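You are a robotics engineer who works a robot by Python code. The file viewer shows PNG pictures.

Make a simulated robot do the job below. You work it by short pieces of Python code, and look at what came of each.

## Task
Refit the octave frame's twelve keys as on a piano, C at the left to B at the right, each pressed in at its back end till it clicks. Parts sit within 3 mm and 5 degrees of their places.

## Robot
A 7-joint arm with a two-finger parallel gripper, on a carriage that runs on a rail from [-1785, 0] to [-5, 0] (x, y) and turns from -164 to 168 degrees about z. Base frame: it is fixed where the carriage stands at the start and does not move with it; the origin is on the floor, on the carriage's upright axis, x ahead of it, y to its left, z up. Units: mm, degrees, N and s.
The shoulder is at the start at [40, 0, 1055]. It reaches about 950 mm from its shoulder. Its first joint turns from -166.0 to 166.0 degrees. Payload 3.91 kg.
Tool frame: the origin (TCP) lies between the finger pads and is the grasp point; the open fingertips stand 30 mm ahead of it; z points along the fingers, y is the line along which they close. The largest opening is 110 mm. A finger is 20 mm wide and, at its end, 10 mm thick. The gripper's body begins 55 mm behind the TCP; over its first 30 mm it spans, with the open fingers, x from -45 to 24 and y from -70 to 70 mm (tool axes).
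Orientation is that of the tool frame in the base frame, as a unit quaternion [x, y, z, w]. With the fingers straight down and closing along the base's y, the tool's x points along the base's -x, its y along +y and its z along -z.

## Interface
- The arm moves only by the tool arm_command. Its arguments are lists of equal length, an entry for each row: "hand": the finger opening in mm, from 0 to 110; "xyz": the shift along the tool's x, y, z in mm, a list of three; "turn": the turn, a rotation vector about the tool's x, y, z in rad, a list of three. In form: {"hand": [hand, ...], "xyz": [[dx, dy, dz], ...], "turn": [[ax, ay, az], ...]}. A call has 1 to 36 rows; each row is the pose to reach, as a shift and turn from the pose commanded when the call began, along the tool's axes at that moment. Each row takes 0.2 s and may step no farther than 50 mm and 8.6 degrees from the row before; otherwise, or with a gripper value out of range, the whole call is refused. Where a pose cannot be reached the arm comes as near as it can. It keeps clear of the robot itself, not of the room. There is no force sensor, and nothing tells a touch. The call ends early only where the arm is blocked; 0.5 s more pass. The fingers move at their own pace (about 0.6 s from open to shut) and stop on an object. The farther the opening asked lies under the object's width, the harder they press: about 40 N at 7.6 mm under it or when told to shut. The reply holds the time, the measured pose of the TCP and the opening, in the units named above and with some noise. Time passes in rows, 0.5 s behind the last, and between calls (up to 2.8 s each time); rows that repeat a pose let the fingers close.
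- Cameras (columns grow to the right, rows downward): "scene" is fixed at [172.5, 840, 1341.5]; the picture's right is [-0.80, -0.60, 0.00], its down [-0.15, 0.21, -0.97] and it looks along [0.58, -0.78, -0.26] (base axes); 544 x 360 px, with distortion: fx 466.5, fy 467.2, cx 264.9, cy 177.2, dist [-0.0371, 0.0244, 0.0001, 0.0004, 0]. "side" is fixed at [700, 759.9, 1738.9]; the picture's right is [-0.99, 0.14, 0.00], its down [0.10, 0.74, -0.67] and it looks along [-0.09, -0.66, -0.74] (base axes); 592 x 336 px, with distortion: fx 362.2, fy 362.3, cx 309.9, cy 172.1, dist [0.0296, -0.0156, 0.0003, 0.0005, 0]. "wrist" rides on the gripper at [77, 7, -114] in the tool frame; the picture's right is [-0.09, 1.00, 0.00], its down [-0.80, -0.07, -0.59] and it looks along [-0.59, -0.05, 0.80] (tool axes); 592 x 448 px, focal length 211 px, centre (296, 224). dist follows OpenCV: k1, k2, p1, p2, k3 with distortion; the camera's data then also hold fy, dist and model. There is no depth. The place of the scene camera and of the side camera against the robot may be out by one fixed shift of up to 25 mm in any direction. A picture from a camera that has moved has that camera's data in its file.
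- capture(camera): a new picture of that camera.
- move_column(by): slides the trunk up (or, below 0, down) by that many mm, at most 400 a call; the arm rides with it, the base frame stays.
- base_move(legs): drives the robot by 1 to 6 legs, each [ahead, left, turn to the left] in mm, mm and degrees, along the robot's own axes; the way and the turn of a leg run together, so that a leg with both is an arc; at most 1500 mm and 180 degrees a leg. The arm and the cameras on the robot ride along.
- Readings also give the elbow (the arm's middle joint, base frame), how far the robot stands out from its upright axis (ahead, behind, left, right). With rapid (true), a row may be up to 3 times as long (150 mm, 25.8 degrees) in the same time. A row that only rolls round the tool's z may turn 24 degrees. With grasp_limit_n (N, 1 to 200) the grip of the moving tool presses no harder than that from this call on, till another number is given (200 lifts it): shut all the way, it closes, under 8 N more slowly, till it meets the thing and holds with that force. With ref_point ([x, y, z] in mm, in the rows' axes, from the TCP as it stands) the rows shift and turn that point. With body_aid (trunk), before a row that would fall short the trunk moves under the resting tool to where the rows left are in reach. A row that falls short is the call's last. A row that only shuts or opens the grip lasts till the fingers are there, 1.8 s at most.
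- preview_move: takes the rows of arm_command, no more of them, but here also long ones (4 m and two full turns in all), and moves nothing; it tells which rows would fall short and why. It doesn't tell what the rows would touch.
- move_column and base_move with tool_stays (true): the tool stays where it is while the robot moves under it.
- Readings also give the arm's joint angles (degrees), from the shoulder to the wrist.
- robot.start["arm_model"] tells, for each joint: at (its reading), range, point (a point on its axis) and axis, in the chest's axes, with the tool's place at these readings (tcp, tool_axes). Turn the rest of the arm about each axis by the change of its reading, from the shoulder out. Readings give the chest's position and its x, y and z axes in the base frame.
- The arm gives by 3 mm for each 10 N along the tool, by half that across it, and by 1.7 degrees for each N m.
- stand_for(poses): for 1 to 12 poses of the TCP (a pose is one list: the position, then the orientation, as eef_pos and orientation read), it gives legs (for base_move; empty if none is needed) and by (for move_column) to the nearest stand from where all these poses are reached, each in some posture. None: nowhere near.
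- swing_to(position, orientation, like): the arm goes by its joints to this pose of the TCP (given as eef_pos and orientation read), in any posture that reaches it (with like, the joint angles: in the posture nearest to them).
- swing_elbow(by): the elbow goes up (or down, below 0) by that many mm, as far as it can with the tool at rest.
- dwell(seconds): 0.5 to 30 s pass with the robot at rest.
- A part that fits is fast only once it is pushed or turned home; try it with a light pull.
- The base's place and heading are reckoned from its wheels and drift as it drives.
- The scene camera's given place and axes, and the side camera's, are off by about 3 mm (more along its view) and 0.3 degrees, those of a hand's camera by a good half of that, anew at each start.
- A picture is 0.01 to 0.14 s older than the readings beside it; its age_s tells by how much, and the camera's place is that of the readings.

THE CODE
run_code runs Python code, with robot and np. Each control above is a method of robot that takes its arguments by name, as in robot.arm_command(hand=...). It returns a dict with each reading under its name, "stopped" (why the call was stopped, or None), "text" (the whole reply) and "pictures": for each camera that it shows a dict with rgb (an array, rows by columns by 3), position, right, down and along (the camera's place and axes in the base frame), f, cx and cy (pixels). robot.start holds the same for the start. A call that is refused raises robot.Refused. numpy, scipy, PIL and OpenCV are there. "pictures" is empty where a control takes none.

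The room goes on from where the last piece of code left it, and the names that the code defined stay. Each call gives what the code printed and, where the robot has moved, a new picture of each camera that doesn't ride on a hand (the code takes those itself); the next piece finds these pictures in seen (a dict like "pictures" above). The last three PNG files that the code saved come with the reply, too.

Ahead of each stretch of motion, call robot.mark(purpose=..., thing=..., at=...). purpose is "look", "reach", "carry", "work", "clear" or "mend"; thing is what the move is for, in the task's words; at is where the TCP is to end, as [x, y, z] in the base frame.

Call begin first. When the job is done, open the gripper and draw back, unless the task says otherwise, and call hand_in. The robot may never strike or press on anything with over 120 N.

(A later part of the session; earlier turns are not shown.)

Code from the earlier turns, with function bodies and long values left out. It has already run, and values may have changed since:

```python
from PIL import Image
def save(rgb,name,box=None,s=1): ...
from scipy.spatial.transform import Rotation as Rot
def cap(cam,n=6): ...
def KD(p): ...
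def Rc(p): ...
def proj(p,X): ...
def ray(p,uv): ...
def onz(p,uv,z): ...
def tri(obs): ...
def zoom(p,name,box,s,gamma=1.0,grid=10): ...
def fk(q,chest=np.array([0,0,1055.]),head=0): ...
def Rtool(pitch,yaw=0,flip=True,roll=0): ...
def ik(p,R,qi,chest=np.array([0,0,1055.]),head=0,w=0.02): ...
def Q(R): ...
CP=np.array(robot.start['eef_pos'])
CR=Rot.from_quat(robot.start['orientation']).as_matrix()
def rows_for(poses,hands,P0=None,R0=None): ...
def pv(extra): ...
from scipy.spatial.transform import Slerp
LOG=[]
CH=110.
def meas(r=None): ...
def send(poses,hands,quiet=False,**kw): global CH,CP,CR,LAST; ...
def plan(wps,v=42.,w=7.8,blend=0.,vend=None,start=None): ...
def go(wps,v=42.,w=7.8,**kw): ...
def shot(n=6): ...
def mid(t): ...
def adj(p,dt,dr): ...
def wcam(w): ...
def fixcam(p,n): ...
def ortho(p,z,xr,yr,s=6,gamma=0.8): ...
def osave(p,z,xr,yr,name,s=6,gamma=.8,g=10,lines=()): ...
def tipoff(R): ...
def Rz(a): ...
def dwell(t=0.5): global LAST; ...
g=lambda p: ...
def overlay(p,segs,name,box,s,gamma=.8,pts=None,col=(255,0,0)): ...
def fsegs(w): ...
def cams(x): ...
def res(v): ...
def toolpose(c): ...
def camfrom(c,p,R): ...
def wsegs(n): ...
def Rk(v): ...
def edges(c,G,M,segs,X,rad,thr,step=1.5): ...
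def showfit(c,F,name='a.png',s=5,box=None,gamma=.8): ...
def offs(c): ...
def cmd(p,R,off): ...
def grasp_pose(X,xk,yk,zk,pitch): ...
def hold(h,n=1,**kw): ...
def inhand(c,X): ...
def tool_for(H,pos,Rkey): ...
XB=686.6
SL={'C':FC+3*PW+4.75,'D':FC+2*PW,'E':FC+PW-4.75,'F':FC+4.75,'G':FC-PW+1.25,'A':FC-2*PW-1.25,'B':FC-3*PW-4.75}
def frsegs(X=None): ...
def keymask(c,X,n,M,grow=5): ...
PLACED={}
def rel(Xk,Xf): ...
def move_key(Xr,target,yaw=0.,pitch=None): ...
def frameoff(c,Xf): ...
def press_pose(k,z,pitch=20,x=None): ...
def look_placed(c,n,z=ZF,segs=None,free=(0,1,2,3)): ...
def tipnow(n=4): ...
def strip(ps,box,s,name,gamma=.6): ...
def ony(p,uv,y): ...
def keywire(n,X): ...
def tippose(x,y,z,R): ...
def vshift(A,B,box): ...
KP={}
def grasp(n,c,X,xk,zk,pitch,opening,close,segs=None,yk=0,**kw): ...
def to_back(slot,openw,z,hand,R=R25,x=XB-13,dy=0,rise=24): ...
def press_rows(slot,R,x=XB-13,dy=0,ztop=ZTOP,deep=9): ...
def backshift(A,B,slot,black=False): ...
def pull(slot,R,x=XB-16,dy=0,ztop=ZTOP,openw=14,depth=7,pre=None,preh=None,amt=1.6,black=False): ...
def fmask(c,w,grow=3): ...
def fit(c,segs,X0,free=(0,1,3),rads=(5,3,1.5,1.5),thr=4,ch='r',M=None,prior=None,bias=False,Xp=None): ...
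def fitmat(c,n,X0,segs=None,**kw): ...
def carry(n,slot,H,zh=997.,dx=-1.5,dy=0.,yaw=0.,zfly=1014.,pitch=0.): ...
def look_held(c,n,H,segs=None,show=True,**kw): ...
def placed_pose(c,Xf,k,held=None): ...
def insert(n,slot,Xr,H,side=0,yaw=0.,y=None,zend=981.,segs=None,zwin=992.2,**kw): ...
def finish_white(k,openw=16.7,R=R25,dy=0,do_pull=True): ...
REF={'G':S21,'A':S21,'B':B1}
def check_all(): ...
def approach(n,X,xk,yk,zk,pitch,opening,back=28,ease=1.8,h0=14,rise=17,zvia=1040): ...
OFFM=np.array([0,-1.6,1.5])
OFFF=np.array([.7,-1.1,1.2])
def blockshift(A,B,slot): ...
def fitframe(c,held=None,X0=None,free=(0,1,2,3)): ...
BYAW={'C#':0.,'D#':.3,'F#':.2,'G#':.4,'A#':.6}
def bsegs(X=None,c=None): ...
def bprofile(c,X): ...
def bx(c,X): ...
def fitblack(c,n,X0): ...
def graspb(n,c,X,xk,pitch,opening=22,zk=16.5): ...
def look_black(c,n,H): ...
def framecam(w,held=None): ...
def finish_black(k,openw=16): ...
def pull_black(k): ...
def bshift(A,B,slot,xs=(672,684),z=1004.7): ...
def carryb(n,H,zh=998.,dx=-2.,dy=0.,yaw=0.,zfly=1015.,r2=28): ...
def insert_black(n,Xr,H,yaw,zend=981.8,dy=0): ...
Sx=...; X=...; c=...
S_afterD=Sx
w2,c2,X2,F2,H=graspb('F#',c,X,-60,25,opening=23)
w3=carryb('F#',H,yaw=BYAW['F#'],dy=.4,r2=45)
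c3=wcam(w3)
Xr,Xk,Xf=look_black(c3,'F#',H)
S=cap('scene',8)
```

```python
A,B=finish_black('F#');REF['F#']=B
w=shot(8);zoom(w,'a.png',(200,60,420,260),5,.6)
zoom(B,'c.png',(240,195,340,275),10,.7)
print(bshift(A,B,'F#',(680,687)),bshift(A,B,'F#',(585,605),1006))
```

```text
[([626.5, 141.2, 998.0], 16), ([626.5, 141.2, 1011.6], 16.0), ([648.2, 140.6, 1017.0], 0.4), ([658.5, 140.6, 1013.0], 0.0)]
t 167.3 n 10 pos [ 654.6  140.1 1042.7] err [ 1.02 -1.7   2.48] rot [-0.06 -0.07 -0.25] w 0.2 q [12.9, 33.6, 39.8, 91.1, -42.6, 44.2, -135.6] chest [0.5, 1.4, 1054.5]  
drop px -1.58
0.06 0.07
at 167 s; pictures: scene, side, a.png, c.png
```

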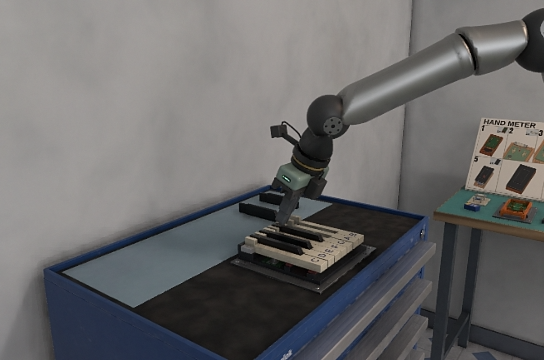

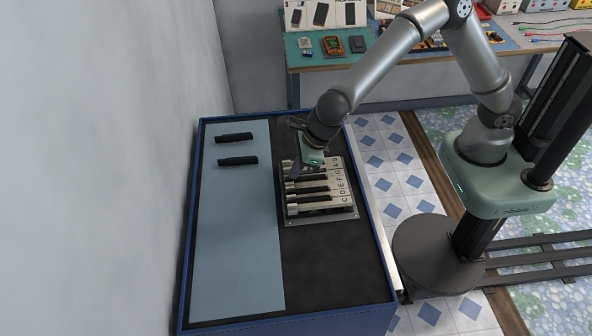

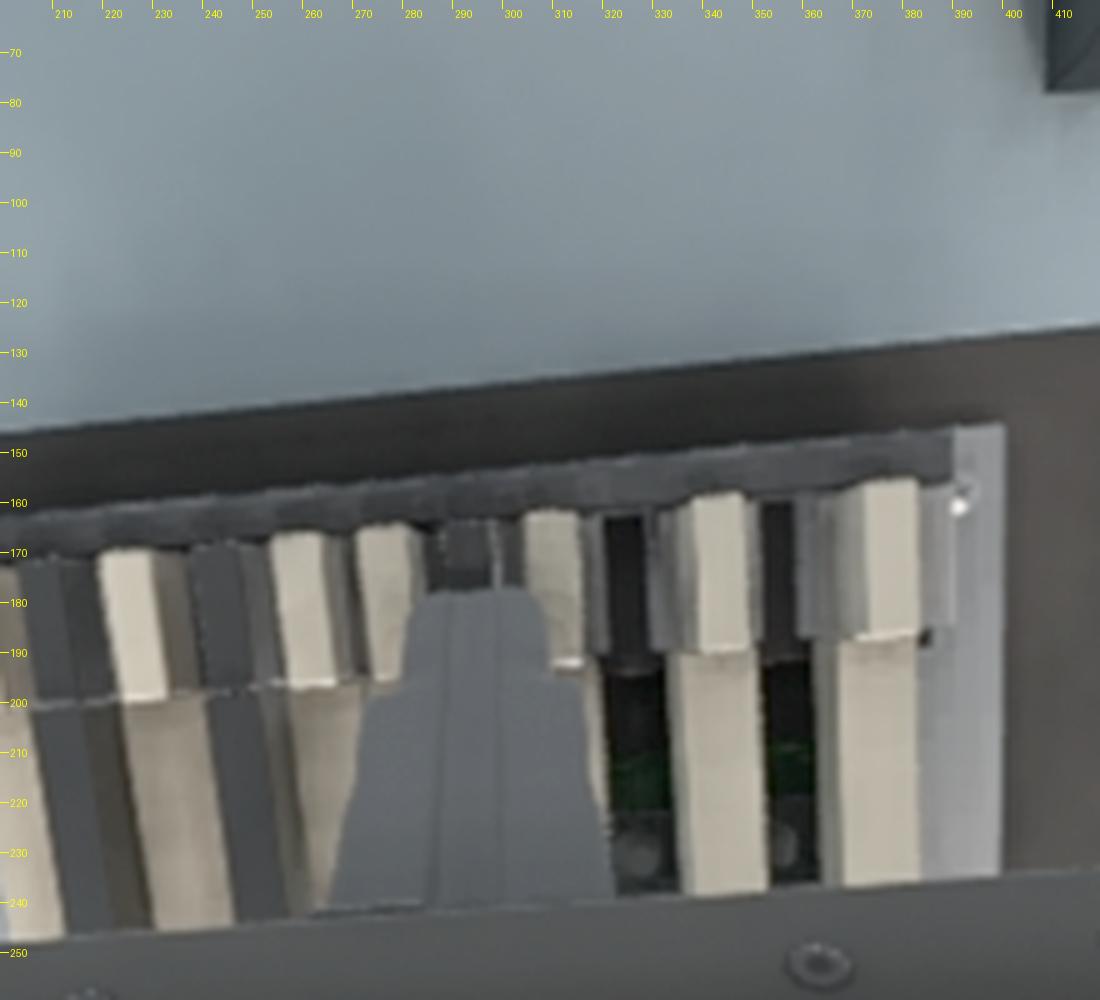

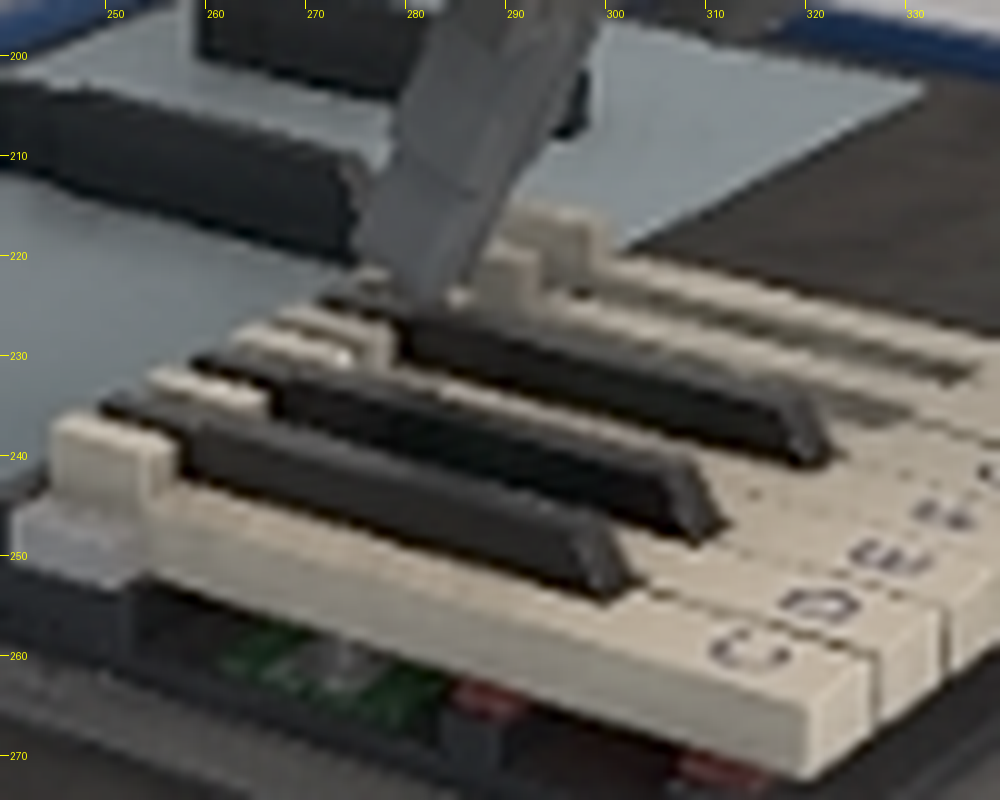

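```python
A_F=A
PA,PB=pull_black('F#')
print(bshift(PA,PB,'F#',(680,687)),bshift(PA,PB,'F#',(585,610),1006),'vs unpressed',bshift(A,PB,'F#',(680,687)))
w=shot(8);zoom(w,'a.png',(200,60,420,260),5,.6)
```

```text
t 168.9 n 4 pos [ 636.8  141.8 1031.1] err [-0.28  0.    2.38] rot [-0.06 -0.18 -0.25] w 10.2 q [13.0, 31.9, 39.3, 95.4, -43.3, 41.4, -133.3] chest [0.6, 1.4, 1054.6]  
PULL F# hand rose 0.1 of 1.6 key shift px -0.2 w 10.7
0.0 -0.01 vs unpressed 0.05
at 170 s; pictures: scene, side, a.png
```

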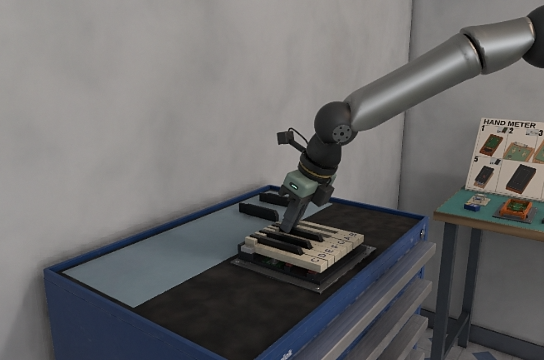

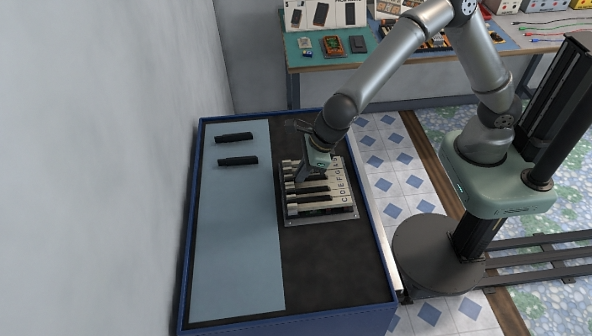

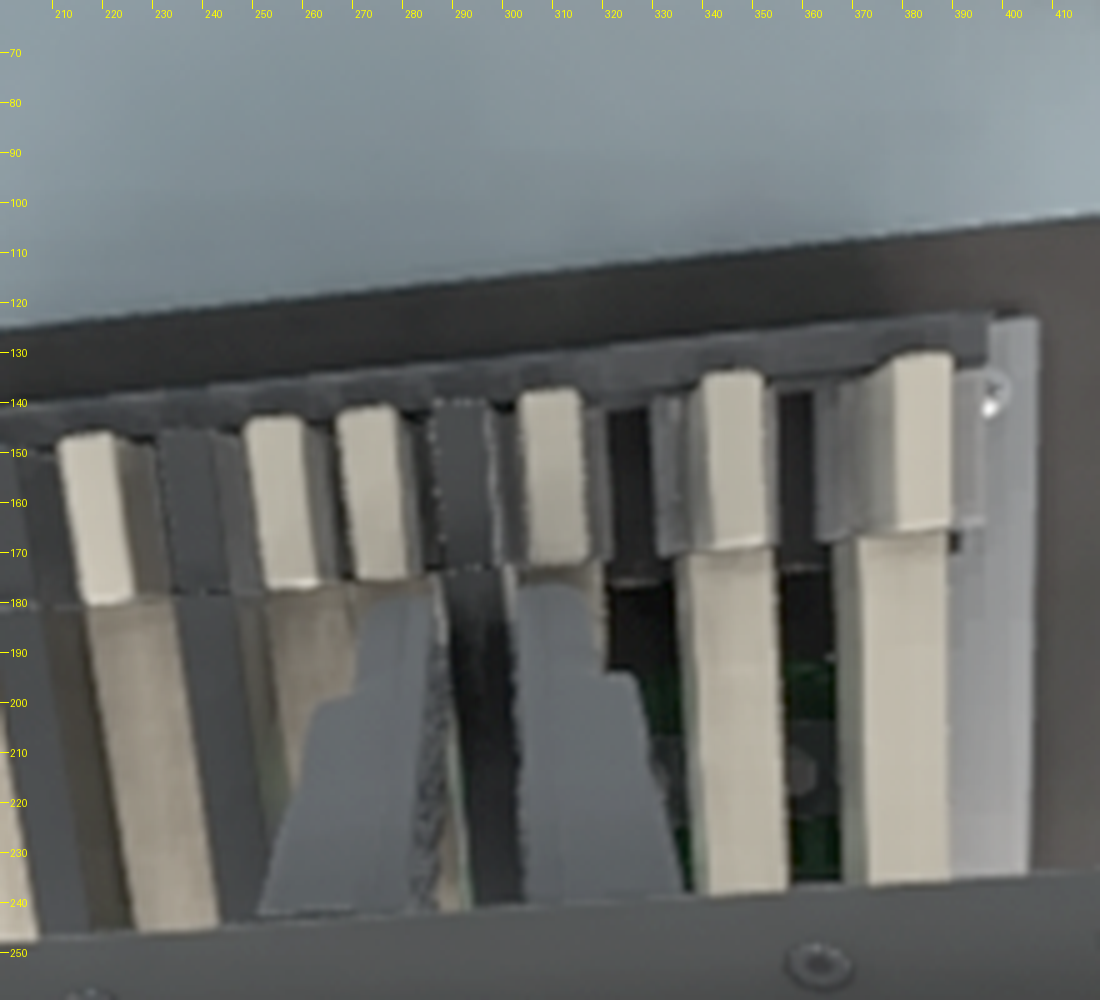

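```python
ims=[]
for P in (A,B,PA,PB):
    a=(255*(P['rgb']/255.)**.7).astype(np.uint8);ims.append(Image.fromarray(a).crop((262,214,292,236)).resize((30*20,22*20),Image.NEAREST))
im=Image.new('RGB',(1200,880));[im.paste(x,((i%2)*600,(i//2)*440)) for i,x in enumerate(ims)];im.save('a.png')
np.set_printoptions(linewidth=200)
for P in (A,B,PB,S_afterD): print(P['rgb'][220:228,270:278].astype(float).mean(2).round().astype(int))
prev=None
for cp,cr,r in LOG[:-55]:
    p,R=meas(r)
    print(r['time_s'],np.round(cp,1),'err',np.round(p-cp,2),'w',r['width'],'d',None if prev is None else np.round(cp-prev,1));prev=cp
```

```text
[[ 18  16   6   7   9   9  21  17]
 [ 71  62  36  28  11  16  58  65]
 [ 79  74  62  57  42  68 117 129]
 [ 81  75  57  56  59  55  57  62]
 [ 82  48   6  23  49  52  54  49]
 [108  61  21   2   0   4  18  30]
 [135 128 110  73  59  58  14   1]
 [ 70  85 106 128 133 133  98  85]]
[[ 17  15   7   5   6  17  38  43]
 [ 68  60  36  33  15  19  53  52]
 [ 77  72  70  75  56  70  88  95]
 [ 79  79  73  62  68  61  35  36]
 [ 81  66  41  42  47  51  46  38]
 [105  65  22   5  15  27  35  38]
 [130 127 107  69  51  50  12   6]
 [ 69  84 104 121 119 115  83  70]]
[[ 19  16   6   5   7   9  23  18]
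 [ 70  61  39  33  15  20  53  57]
 [ 76  72  71  74  57  74 100 108]
 [ 79  77  72  63  68  64  33  39]
 [ 81  66  44  45  47  54  50  41]
 [108  65  21   5  17  28  38  43]
 [135 130 107  68  51  52  11   7]
 [ 71  85 103 120 118 118  83  71]]
[[ 20  17   7   7   8  10  22  17]
 [ 75  65  43  37  15  20  57  66]
 [ 81  79  79  81  63  78 119 129]
 [ 83  81  82  85  80  82  78  83]
 [ 83  79  81  85  88  79  66  66]
 [113  90  87  83  80  69  65  71]
 [142 137 126 111  95  90  65  64]
 [ 69  86 110 134 137 139 113 104]]
5.7 [ 590.  150. 1095.] err [0.4 0.8 0.6] w 39.9 d None
8.0 [ 730.2  431.6 1013.9] err [ 1.96 -2.51  1.36] w 38.2 d [140.2 281.6 -81.1]
10.9 [739.  402.2 992.7] err [0.98 0.23 1.59] w 21.3 d [  8.8 -29.4 -21.2]
13.9 [ 536.   127.  1030.1] err [-0.67 -1.47  2.5 ] w 21.3 d [-203.1 -275.2   37.4]
15.0 [ 538.3  127.8 1017.4] err [-0.4  -0.45  1.24] w 21.3 d [  2.3   0.8 -12.7]
15.5 [ 538.4  127.3 1013.6] err [-0.21 -1.41  3.13] w 21.3 d [ 0.1 -0.4 -3.8]
18.1 [ 671.9  128.5 1043.6] err [-0.12 -0.03  0.74] w 0.0 d [133.5   1.2  30. ]
19.1 [ 671.3  128.4 1029.3] err [0.12 0.63 7.37] w 0.0 d [ -0.6  -0.2 -14.2]
21.2 [ 669.3  128.6 1029. ] err [-0.28  0.23  1.57] w 7.7 d [-2.   0.2 -0.3]
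22.1 [ 669.3  128.6 1034. ] err [-0.68 -1.27  1.47] w 7.7 d [0. 0. 5.]
23.6 [ 669.8  128.6 1028.5] err [-0.28  0.73  2.97] w 6.9 d [ 0.5  0.  -5.5]
26.0 [ 671.3  128.4 1024.3] err [ 0.06 -0.35 11.89] w 0.0 d [ 1.6 -0.1 -4.2]
28.3 [ 669.3  128.4 1028.3] err [-0.74  0.45  1.69] w 7.6 d [-2.  0.  4.]
28.9 [ 669.3  128.4 1031.3] err [-0.64  0.45 -1.21] w 7.6 d [0. 0. 3.]
31.2 [ 788.5   84.  1018.8] err [ 0.39 -1.43  1.71] w 27.5 d [119.2 -44.4 -12.5]
32.8 [801.7  83.8 993.3] err [ 1.16 -2.43  0.72] w 11.5 d [ 13.2  -0.2 -25.5]
35.3 [ 578.3  102.8 1030.4] err [-0.12 -1.06  1.59] w 11.5 d [-223.4   18.9   37.1]
36.5 [ 579.3  102.2 1014.6] err [ 0.26 -0.86 11.62] w 11.9 d [  1.   -0.6 -15.8]
37.3 [ 579.3  100.3 1024.9] err [-0.14 -1.76  2.32] w 11.8 d [ 0.  -1.9 10.3]
38.6 [ 575.8  100.8 1012.3] err [ 0.21 -0.46  0.27] w 11.8 d [ -3.6   0.5 -12.6]
41.2 [ 665.7  128.4 1028.4] err [1.32 0.2  2.58] w 6.7 d [89.9 27.6 16.1]
42.7 [ 665.7  128.4 1028.4] err [1.32 0.3  2.58] w 6.7 d [0. 0. 0.]
47.5 [ 668.7  101.6 1038.9] err [ 0.32 -0.5   1.18] w 0.0 d [  3.  -26.8  10.5]
49.4 [ 665.7  101.6 1027.9] err [-1.08 -0.4   0.28] w 7.4 d [ -3.   0. -11.]
50.4 [ 665.7  101.6 1029.5] err [-0.88 -0.4  -1.22] w 7.6 d [0.  0.  1.6]
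53.7 [ 665.7  128.4 1027.9] err [ 0.02 -1.    0.88] w 7.0 d [ 0.  26.8 -1.6]
54.1 [ 665.7  128.4 1029.5] err [ 0.12 -1.   -0.72] w 7.0 d [0.  0.  1.6]
57.0 [ 773.3  285.5 1018.2] err [-1.1  -0.1   2.09] w 25.3 d [107.6 157.1 -11.3]
58.5 [787.5 284.4 993.1] err [-0.22 -1.97  1.72] w 12.2 d [ 14.2  -1.1 -25.1]
61.4 [ 577.3   73.1 1030.8] err [0.26 0.11 1.72] w 12.2 d [-210.2 -211.3   37.7]
at 170 s; pictures: a.png
```

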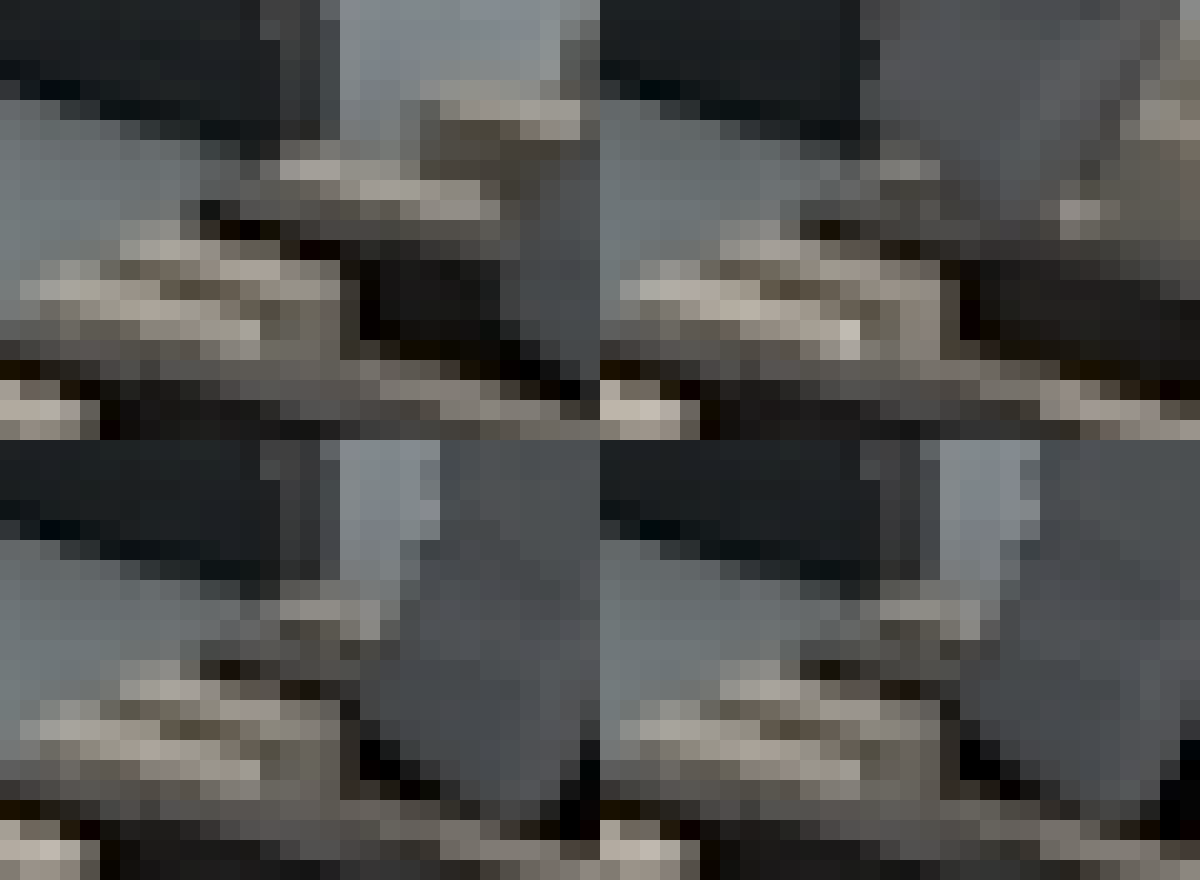

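```python
PLACED['F#']=np.array([685.3,140.4,981,0,0,0]);REF['F#']=PB
X0=KP['K4'].copy()
w=approach('black key for G#',X0,-60,0,16.5,25,23,h0=16,rise=19)
if w is not None:
    c=wcam(w);X0c=X0.copy();X0c[:3]+=offs(c)[0]-OFFM
    X,F=fitblack(c,'K4',X0c)
    showfit(c,F,'a.png',box=(200,40,400,260),gamma=.6)
    print(offs(c)[0]);Sx=cap('scene',10);S_afterF=Sx;print(Sx['rgb'][220:228,270:278].astype(float).mean(2).round().astype(int));zoom(Sx,'c.png',(240,195,340,275),10,.7)
```

```text
t 172.2 n 11 pos [ 791.1   24.5 1033.7] err [ 0.02 -1.28  2.41] rot [-0.1  -0.18 -0.17] w 22.7 q [15.5, 53.0, 39.2, 57.8, -41.1, 54.8, -156.7] chest [0.4, 1.5, 1054.7]  
  back edge 0.6 39.6 glint -0.6 2.1
K4 [866.39  23.72 962.92  -1.26   0.     0.  ] -0.36 {0: (0.07, 52), 1: (-0.12, 12), 2: (0.14, 52), 3: (-0.32, 12)}
[-0.71 -1.33  4.62]
[[ 14  12   5   6   8   7  18  13]
 [ 52  45  27  23   8  13  56  73]
 [ 60  56  52  53  36  72 140 159]
 [ 63  63  53  40  45  71  76  81]
 [ 65  49  23  17  19  25  38  48]
 [106  64  28   7   8  13  20  26]
 [162 158 134  88  71  65  19   7]
 [ 77  95 128 156 159 157 123 105]]
at 172 s; pictures: scene, side, a.png, c.png
```

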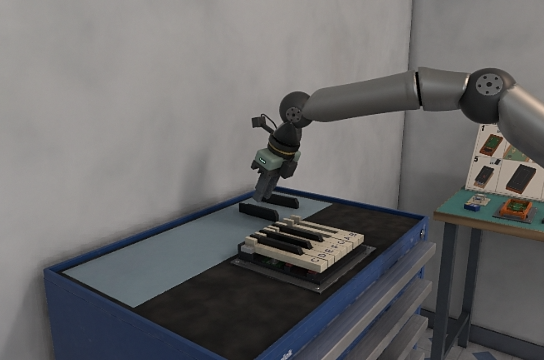

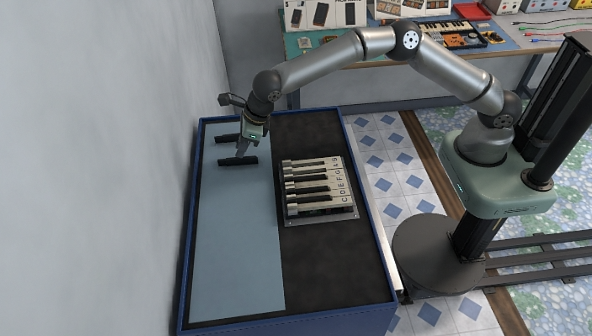

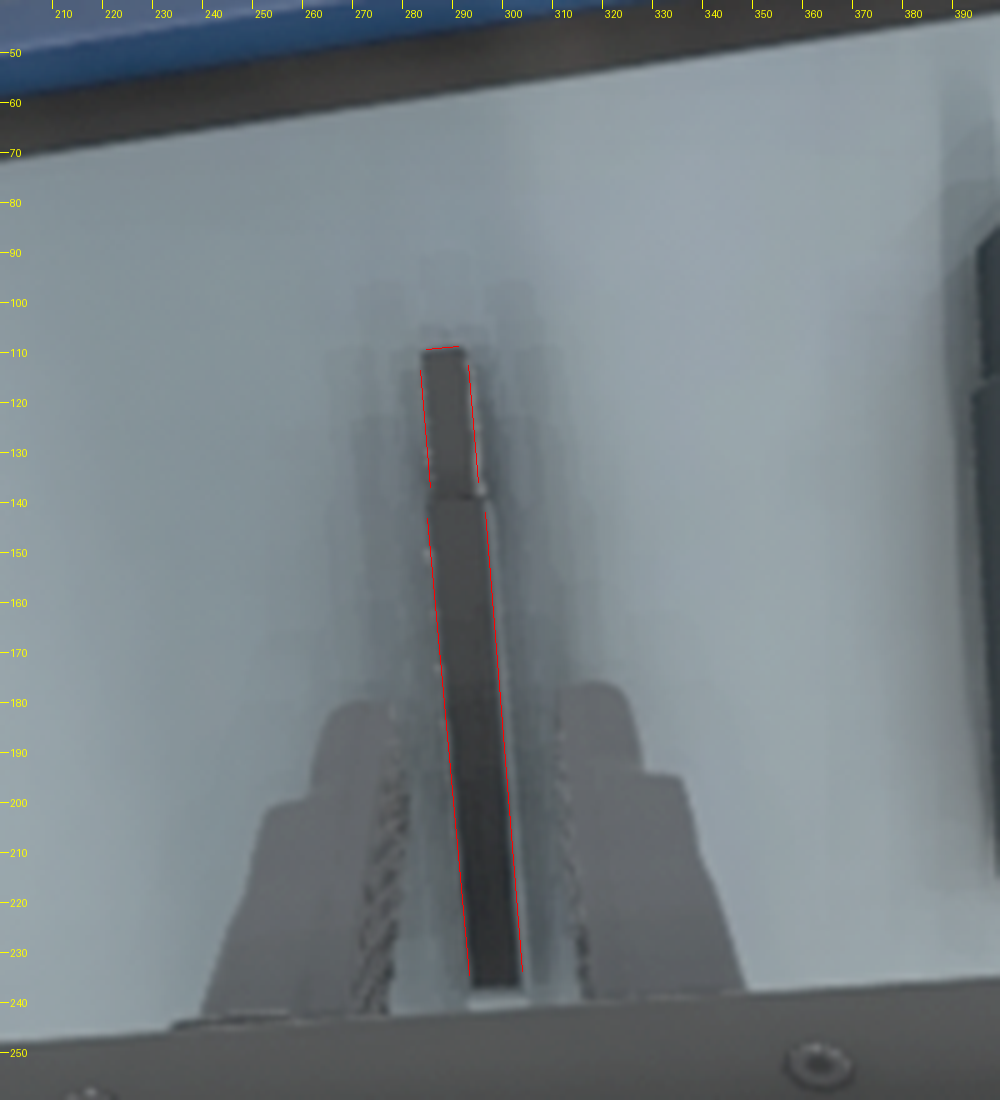

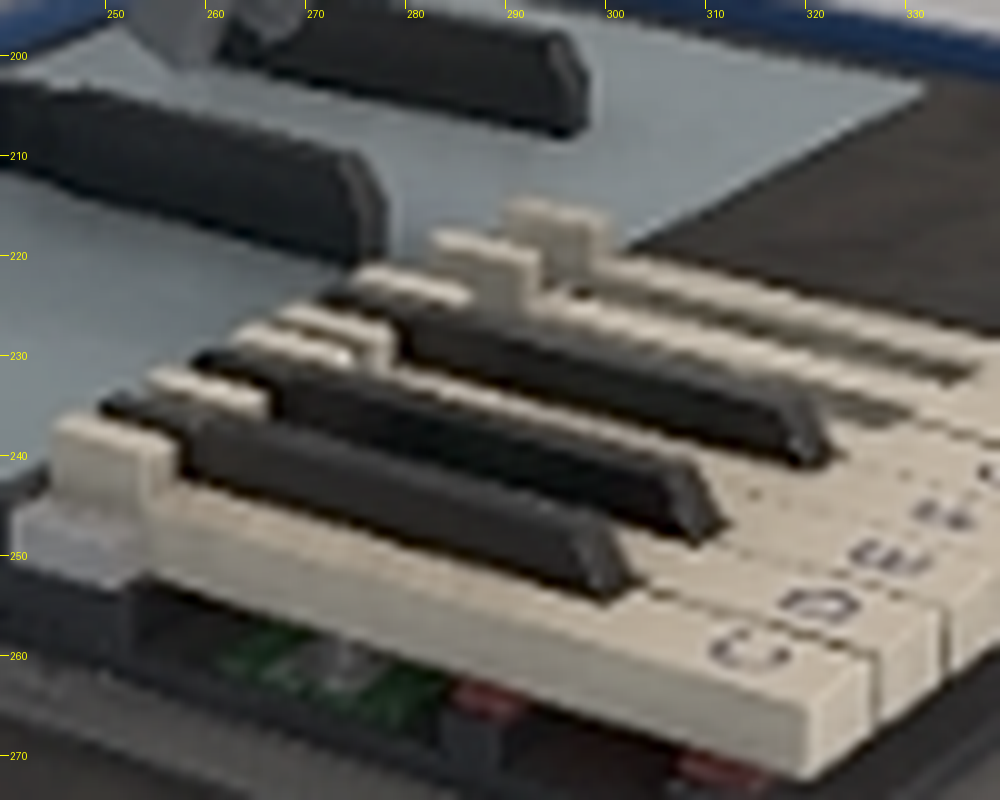

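```python
w2,c2,X2,F2,H=graspb('G#',c,X,-60,25,opening=23)
showfit(c2,F2,'a.png',box=(200,40,400,260),gamma=.6);print(H[0])
```

```text
lateral fix [0.72 0.89 0.32]
t 173.8 n 5 pos [ 803.    24.4 1009.4] err [-0.5  -2.05  3.18] rot [ 0.18  0.04 -0.49] w 9.6 q [14.3, 56.5, 38.6, 54.6, -41.4, 54.4, -157.4] chest [0.5, 1.4, 1054.6]  
  back edge 0.2 46.5 glint 0.2 7.8
G# [867.11  21.11 960.58  -1.56   0.     0.  ] -0.25 {0: (0.08, 19), 1: (-0.14, 12), 2: (0.07, 10), 3: (-0.06, 12)}
tip in key frame [-60.23   0.18  16.5 ] yaw in hand 0.009390633999301441
[37.64  0.3  70.38]
at 174 s; pictures: scene, side, a.png
```

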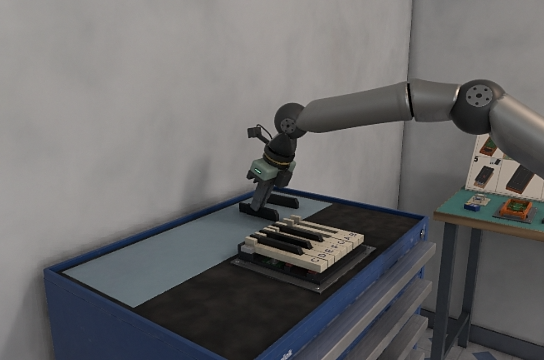

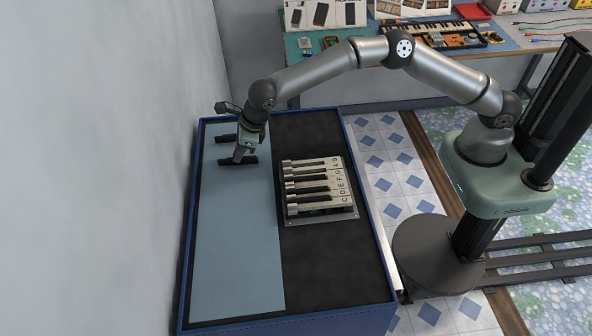

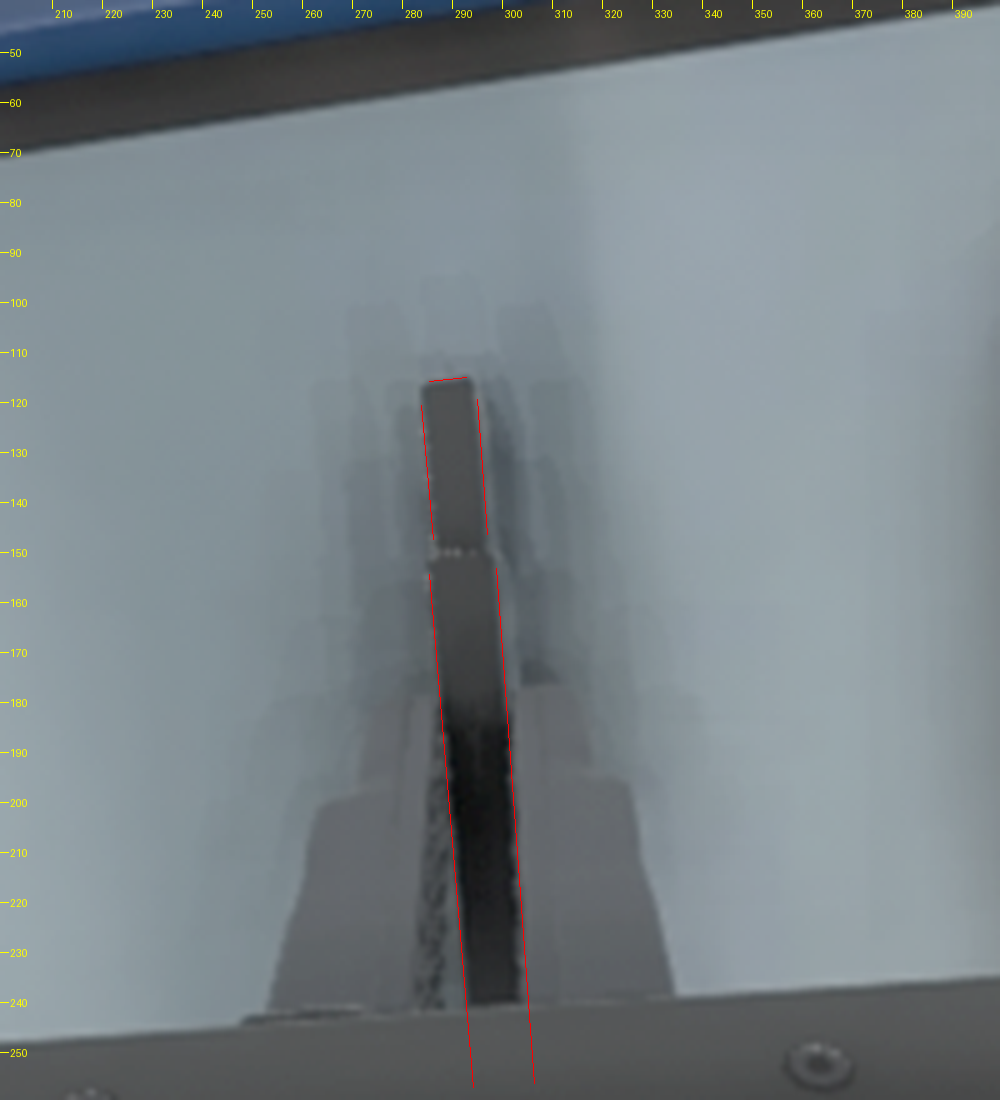

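```python
def carryb(n,H,zh=998.,dx=-2.,dy=0.,yaw=0.,zfly=1015.,r2=40):
    Pt,Rt=tool_for(H,[XB+dx,SL[n]+dy,zh],Rk([yaw,0,0]));Pt=Pt-OFFF
    robot.mark(purpose='carry',thing='key '+n,at=[float(v) for v in Pt-[0,0,zh-981]])
    zf=Pt[2]+zfly-zh;d=Pt-CP;d[2]=0;L=np.linalg.norm(d);u=d/L;ue=u*[1,.5,0]
    a=CP+[0,0,18];b=CP+u*10;b[2]=CP[2]+40;b2=CP+u*r2;b2[2]=zf;e=Pt-ue*24;e[2]=zf;f=Pt-ue*2;f[2]=Pt[2]+.65*(zf-Pt[2])
    sl=Slerp([0,1],Rot.from_matrix([CR,Rt]))
    p1,h1=plan([(a,CR,CH),(b,CR,CH),(b2,sl(.2).as_matrix(),CH),(e,Rt,CH)],v=34)
    p1=p1[:-1]+[(e,Rt),(f,Rt),(Pt,Rt)];h1=[CH]*len(p1)
    t=robot.preview_move(**rows_for(p1,h1))['text']
    if 'every row' not in t: print(t);return None
    send(p1,h1);return shot(8)
w3=carryb('G#',H,yaw=BYAW['G#'],dy=.3)
c3=wcam(w3);Xr,Xk,Xf=look_black(c3,'G#',H)
```

```text
t 176.2 n 10 pos [ 620.1  115.2 1045.9] err [0.02 0.37 1.18] rot [ 0.06  0.14 -0.2 ] w 9.6 q [19.8, 28.4, 43.2, 99.4, -40.4, 40.6, -137.4] chest [0.4, 1.4, 1054.7]  
frame [-0.2   0.18  0.    0.11  0.    0.  ] off [-0.35 -1.12  1.7 ] [ 0.04  0.06 -0.19] 
 rel [683.5  114.   998.42   0.21   0.06   0.04] slot 113.9
at 176 s; pictures: scene, side, a.png
```

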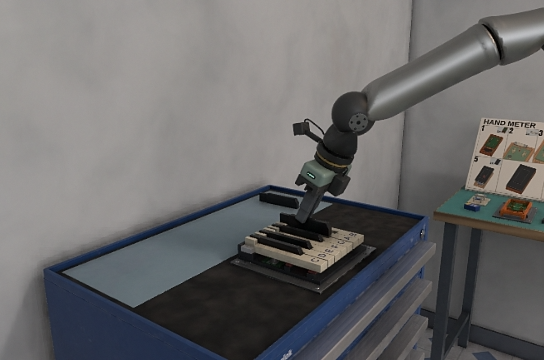

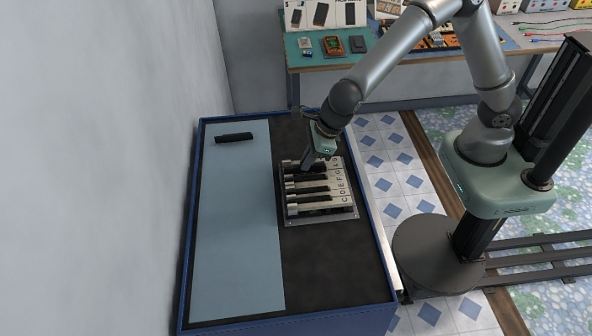

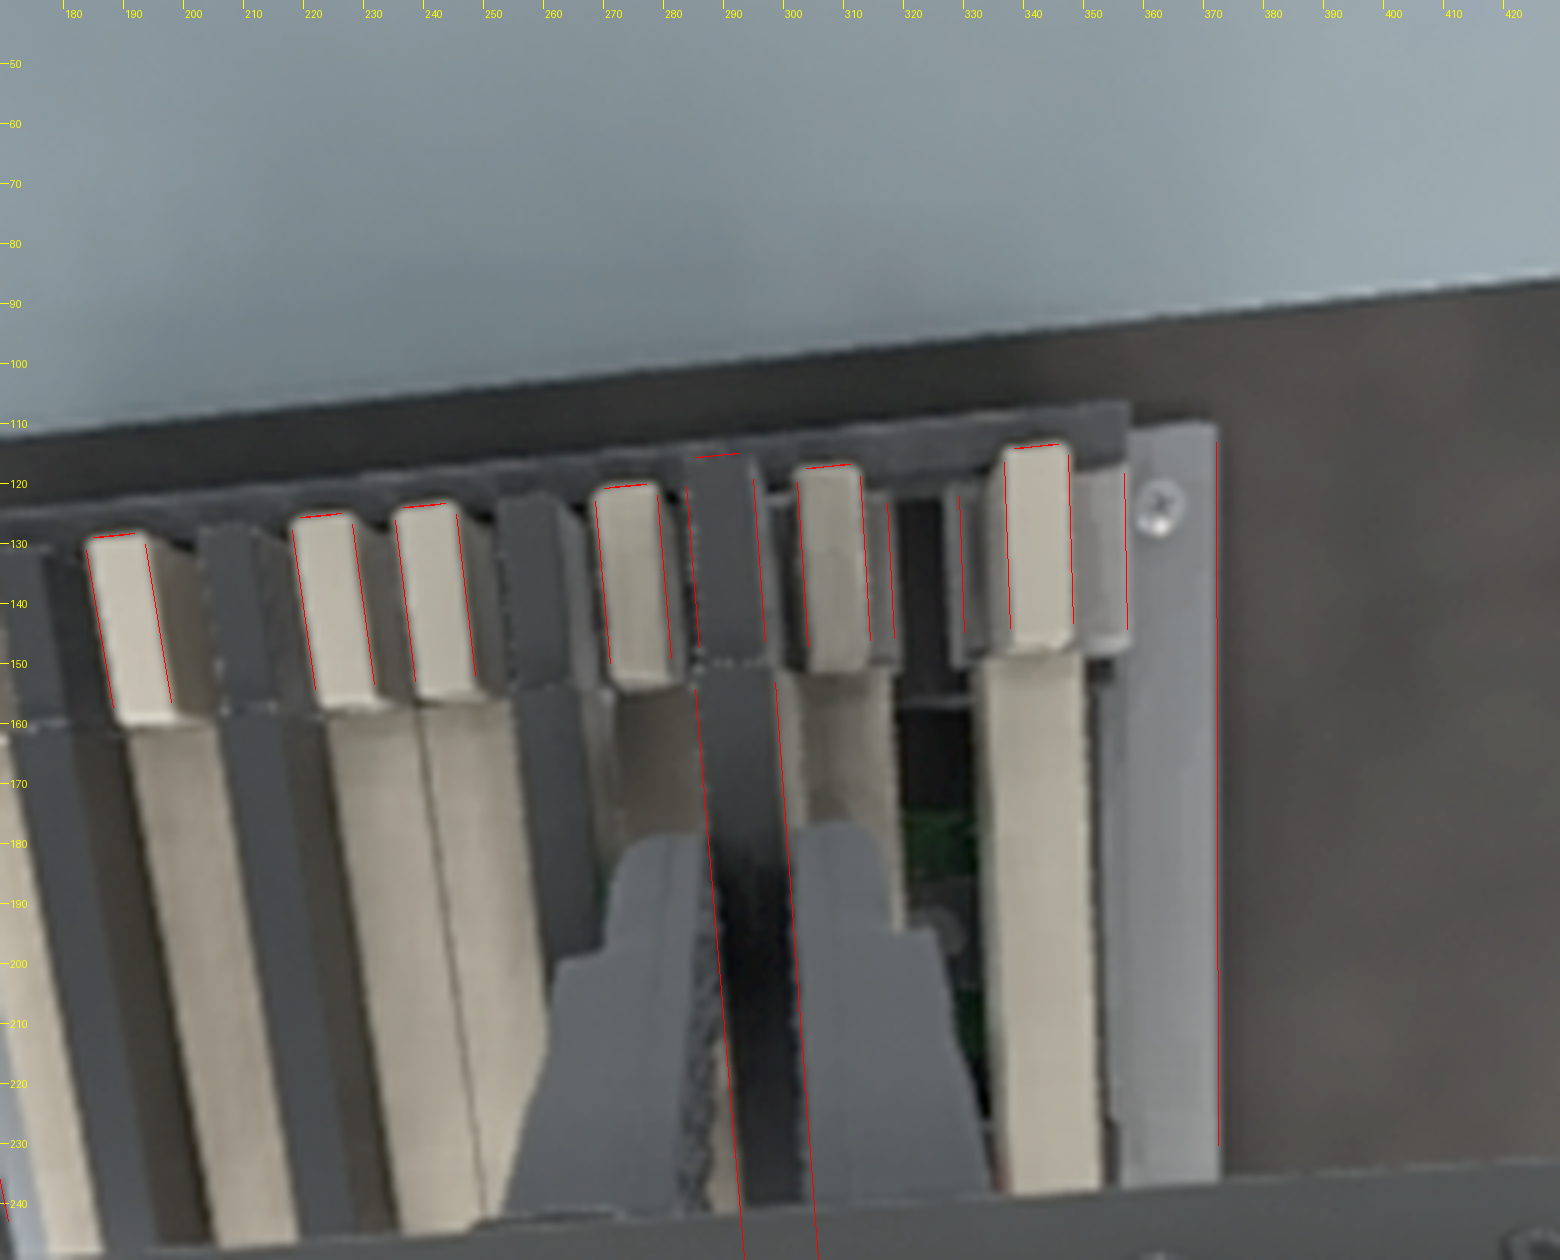

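```python
w4,c4,Xr4,Xk4,Xf4=insert_black('G#',Xr,H,BYAW['G#'])
S=cap('scene',8);zoom(S,'b.png',(245,190,345,270),10,.7)
```

```text
t 177.3 n 4 pos [ 621.1  114.8 1031. ] err [-0.73  0.28  2.98] rot [ 0.03 -0.04 -0.28] w 9.6 q [18.8, 29.4, 41.8, 100.3, -42.2, 38.5, -135.8] chest [0.4, 1.5, 1054.8]  
frame [-0.32 -0.52 -0.43 -0.01  0.    0.  ] off [-0.36 -0.56  2.85] [ 0.17 -0.1  -0.21] 
 rel [685.42 114.54 983.14   0.38  -0.17   0.17] slot 113.9
at 177 s; pictures: scene, side, a.png, b.png
```

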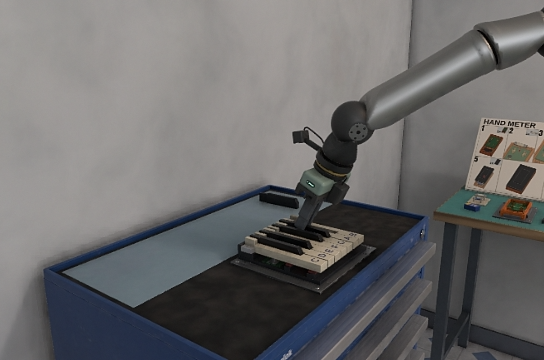

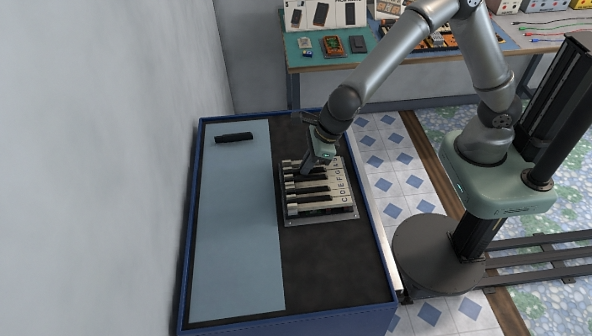

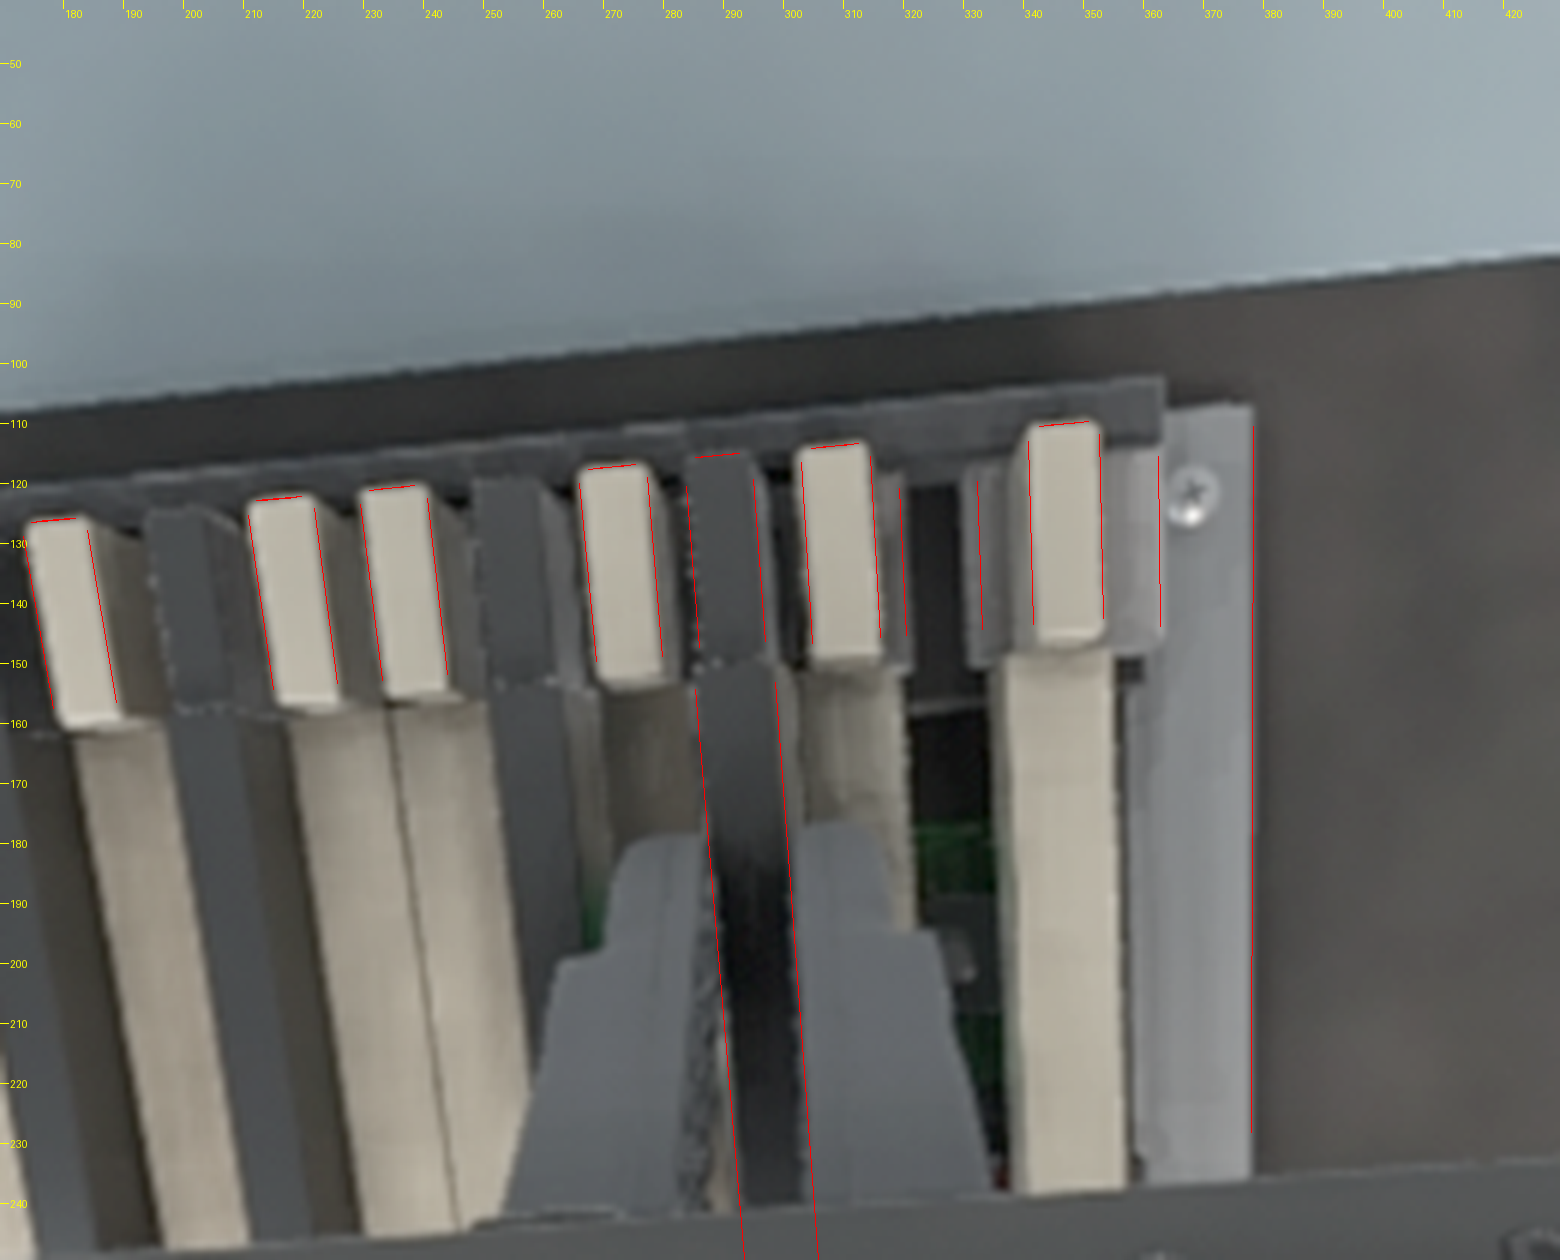

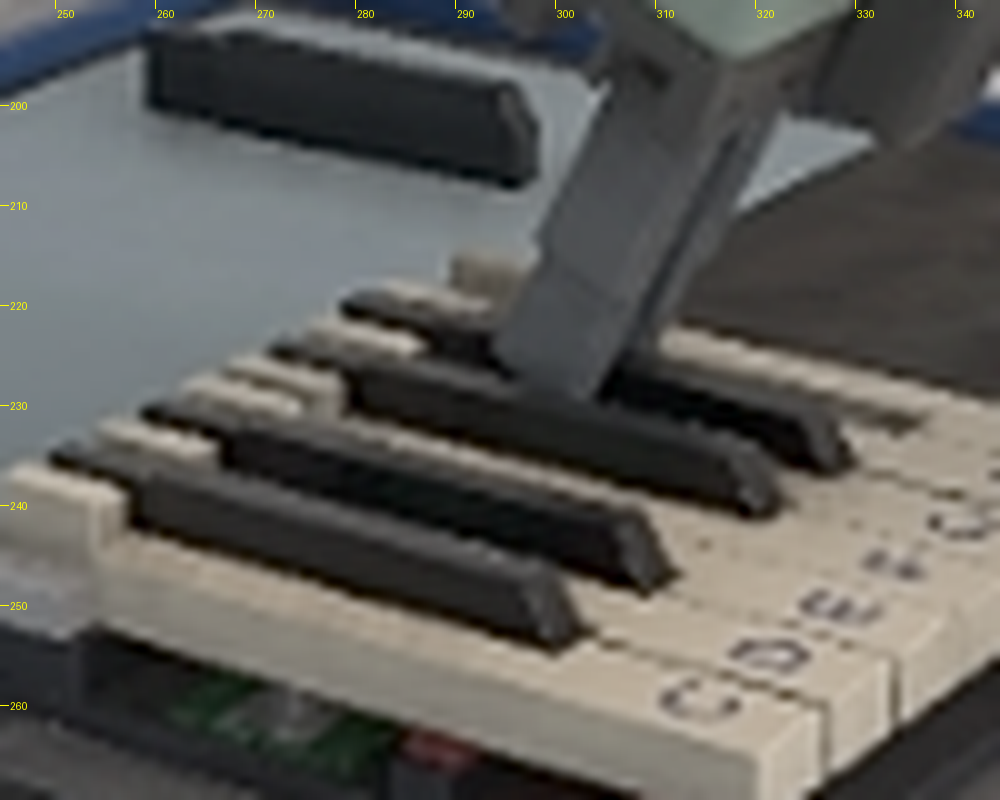

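```python
A,B=finish_black('G#',openw=15);REF['G#']=B;A_G=A
w=shot(8);zoom(w,'b.png',(200,60,420,260),5,.6)
def quad(Ps,box,name='a.png',s=20):
    W_,H_=(box[2]-box[0])*s,(box[3]-box[1])*s
    im=Image.new('RGB',(2*W_,H_*((len(Ps)+1)//2)))
    for i,P in enumerate(Ps):
        a=(255*(P['rgb']/255.)**.7).astype(np.uint8);im.paste(Image.fromarray(a).crop(box).resize((W_,H_),Image.NEAREST),((i%2)*W_,(i//2)*H_))
    im.save(name)
quad([A,B],(270,210,300,232))
for P in (A,B): print(P['rgb'][216:224,277:285].astype(float).mean(2).round().astype(int))
```

```text
[([626.8, 113.6, 997.8], 15), ([626.8, 113.6, 1011.3], 15.0), ([648.2, 113.9, 1017.0], 0.3), ([658.5, 113.9, 1013.0], 0.0)]
t 180.0 n 10 pos [ 653.   113.9 1042.6] err [-0.58 -1.2   2.38] rot [-0.11  0.04 -0.02] w 0.2 q [17.1, 33.1, 41.4, 92.5, -42.2, 43.2, -138.2] chest [0.5, 1.4, 1054.6]  
drop px -1.59
[[105 104 104 104 104 104 104 104]
 [106 106 105 105 104 104 104 102]
 [106 106 108 109 112 111 121 133]
 [106 110 105  70  56  61  63  84]
 [105 101  20  23  32  42  45  42]
 [111 113  30   2   5  13  22  29]
 [124 130 111  95  84  56  13   4]
 [ 77  95 115 137 139 136 129 113]]
[[105 104 105 105 104 106  75  37]
 [106 106 106 105 105 107 108  79]
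 [106 105 106 107 108 110 111 114]
 [105 106 111 110 110  89  50  69]
 [103 106  86  53  35  45  34  22]
 [108 110  29   5  14  20  29  37]
 [120 123  99  82  73  50  15   8]
 [ 76  91 105 118 121 117 105  88]]
at 180 s; pictures: scene, side, b.png, a.png
```

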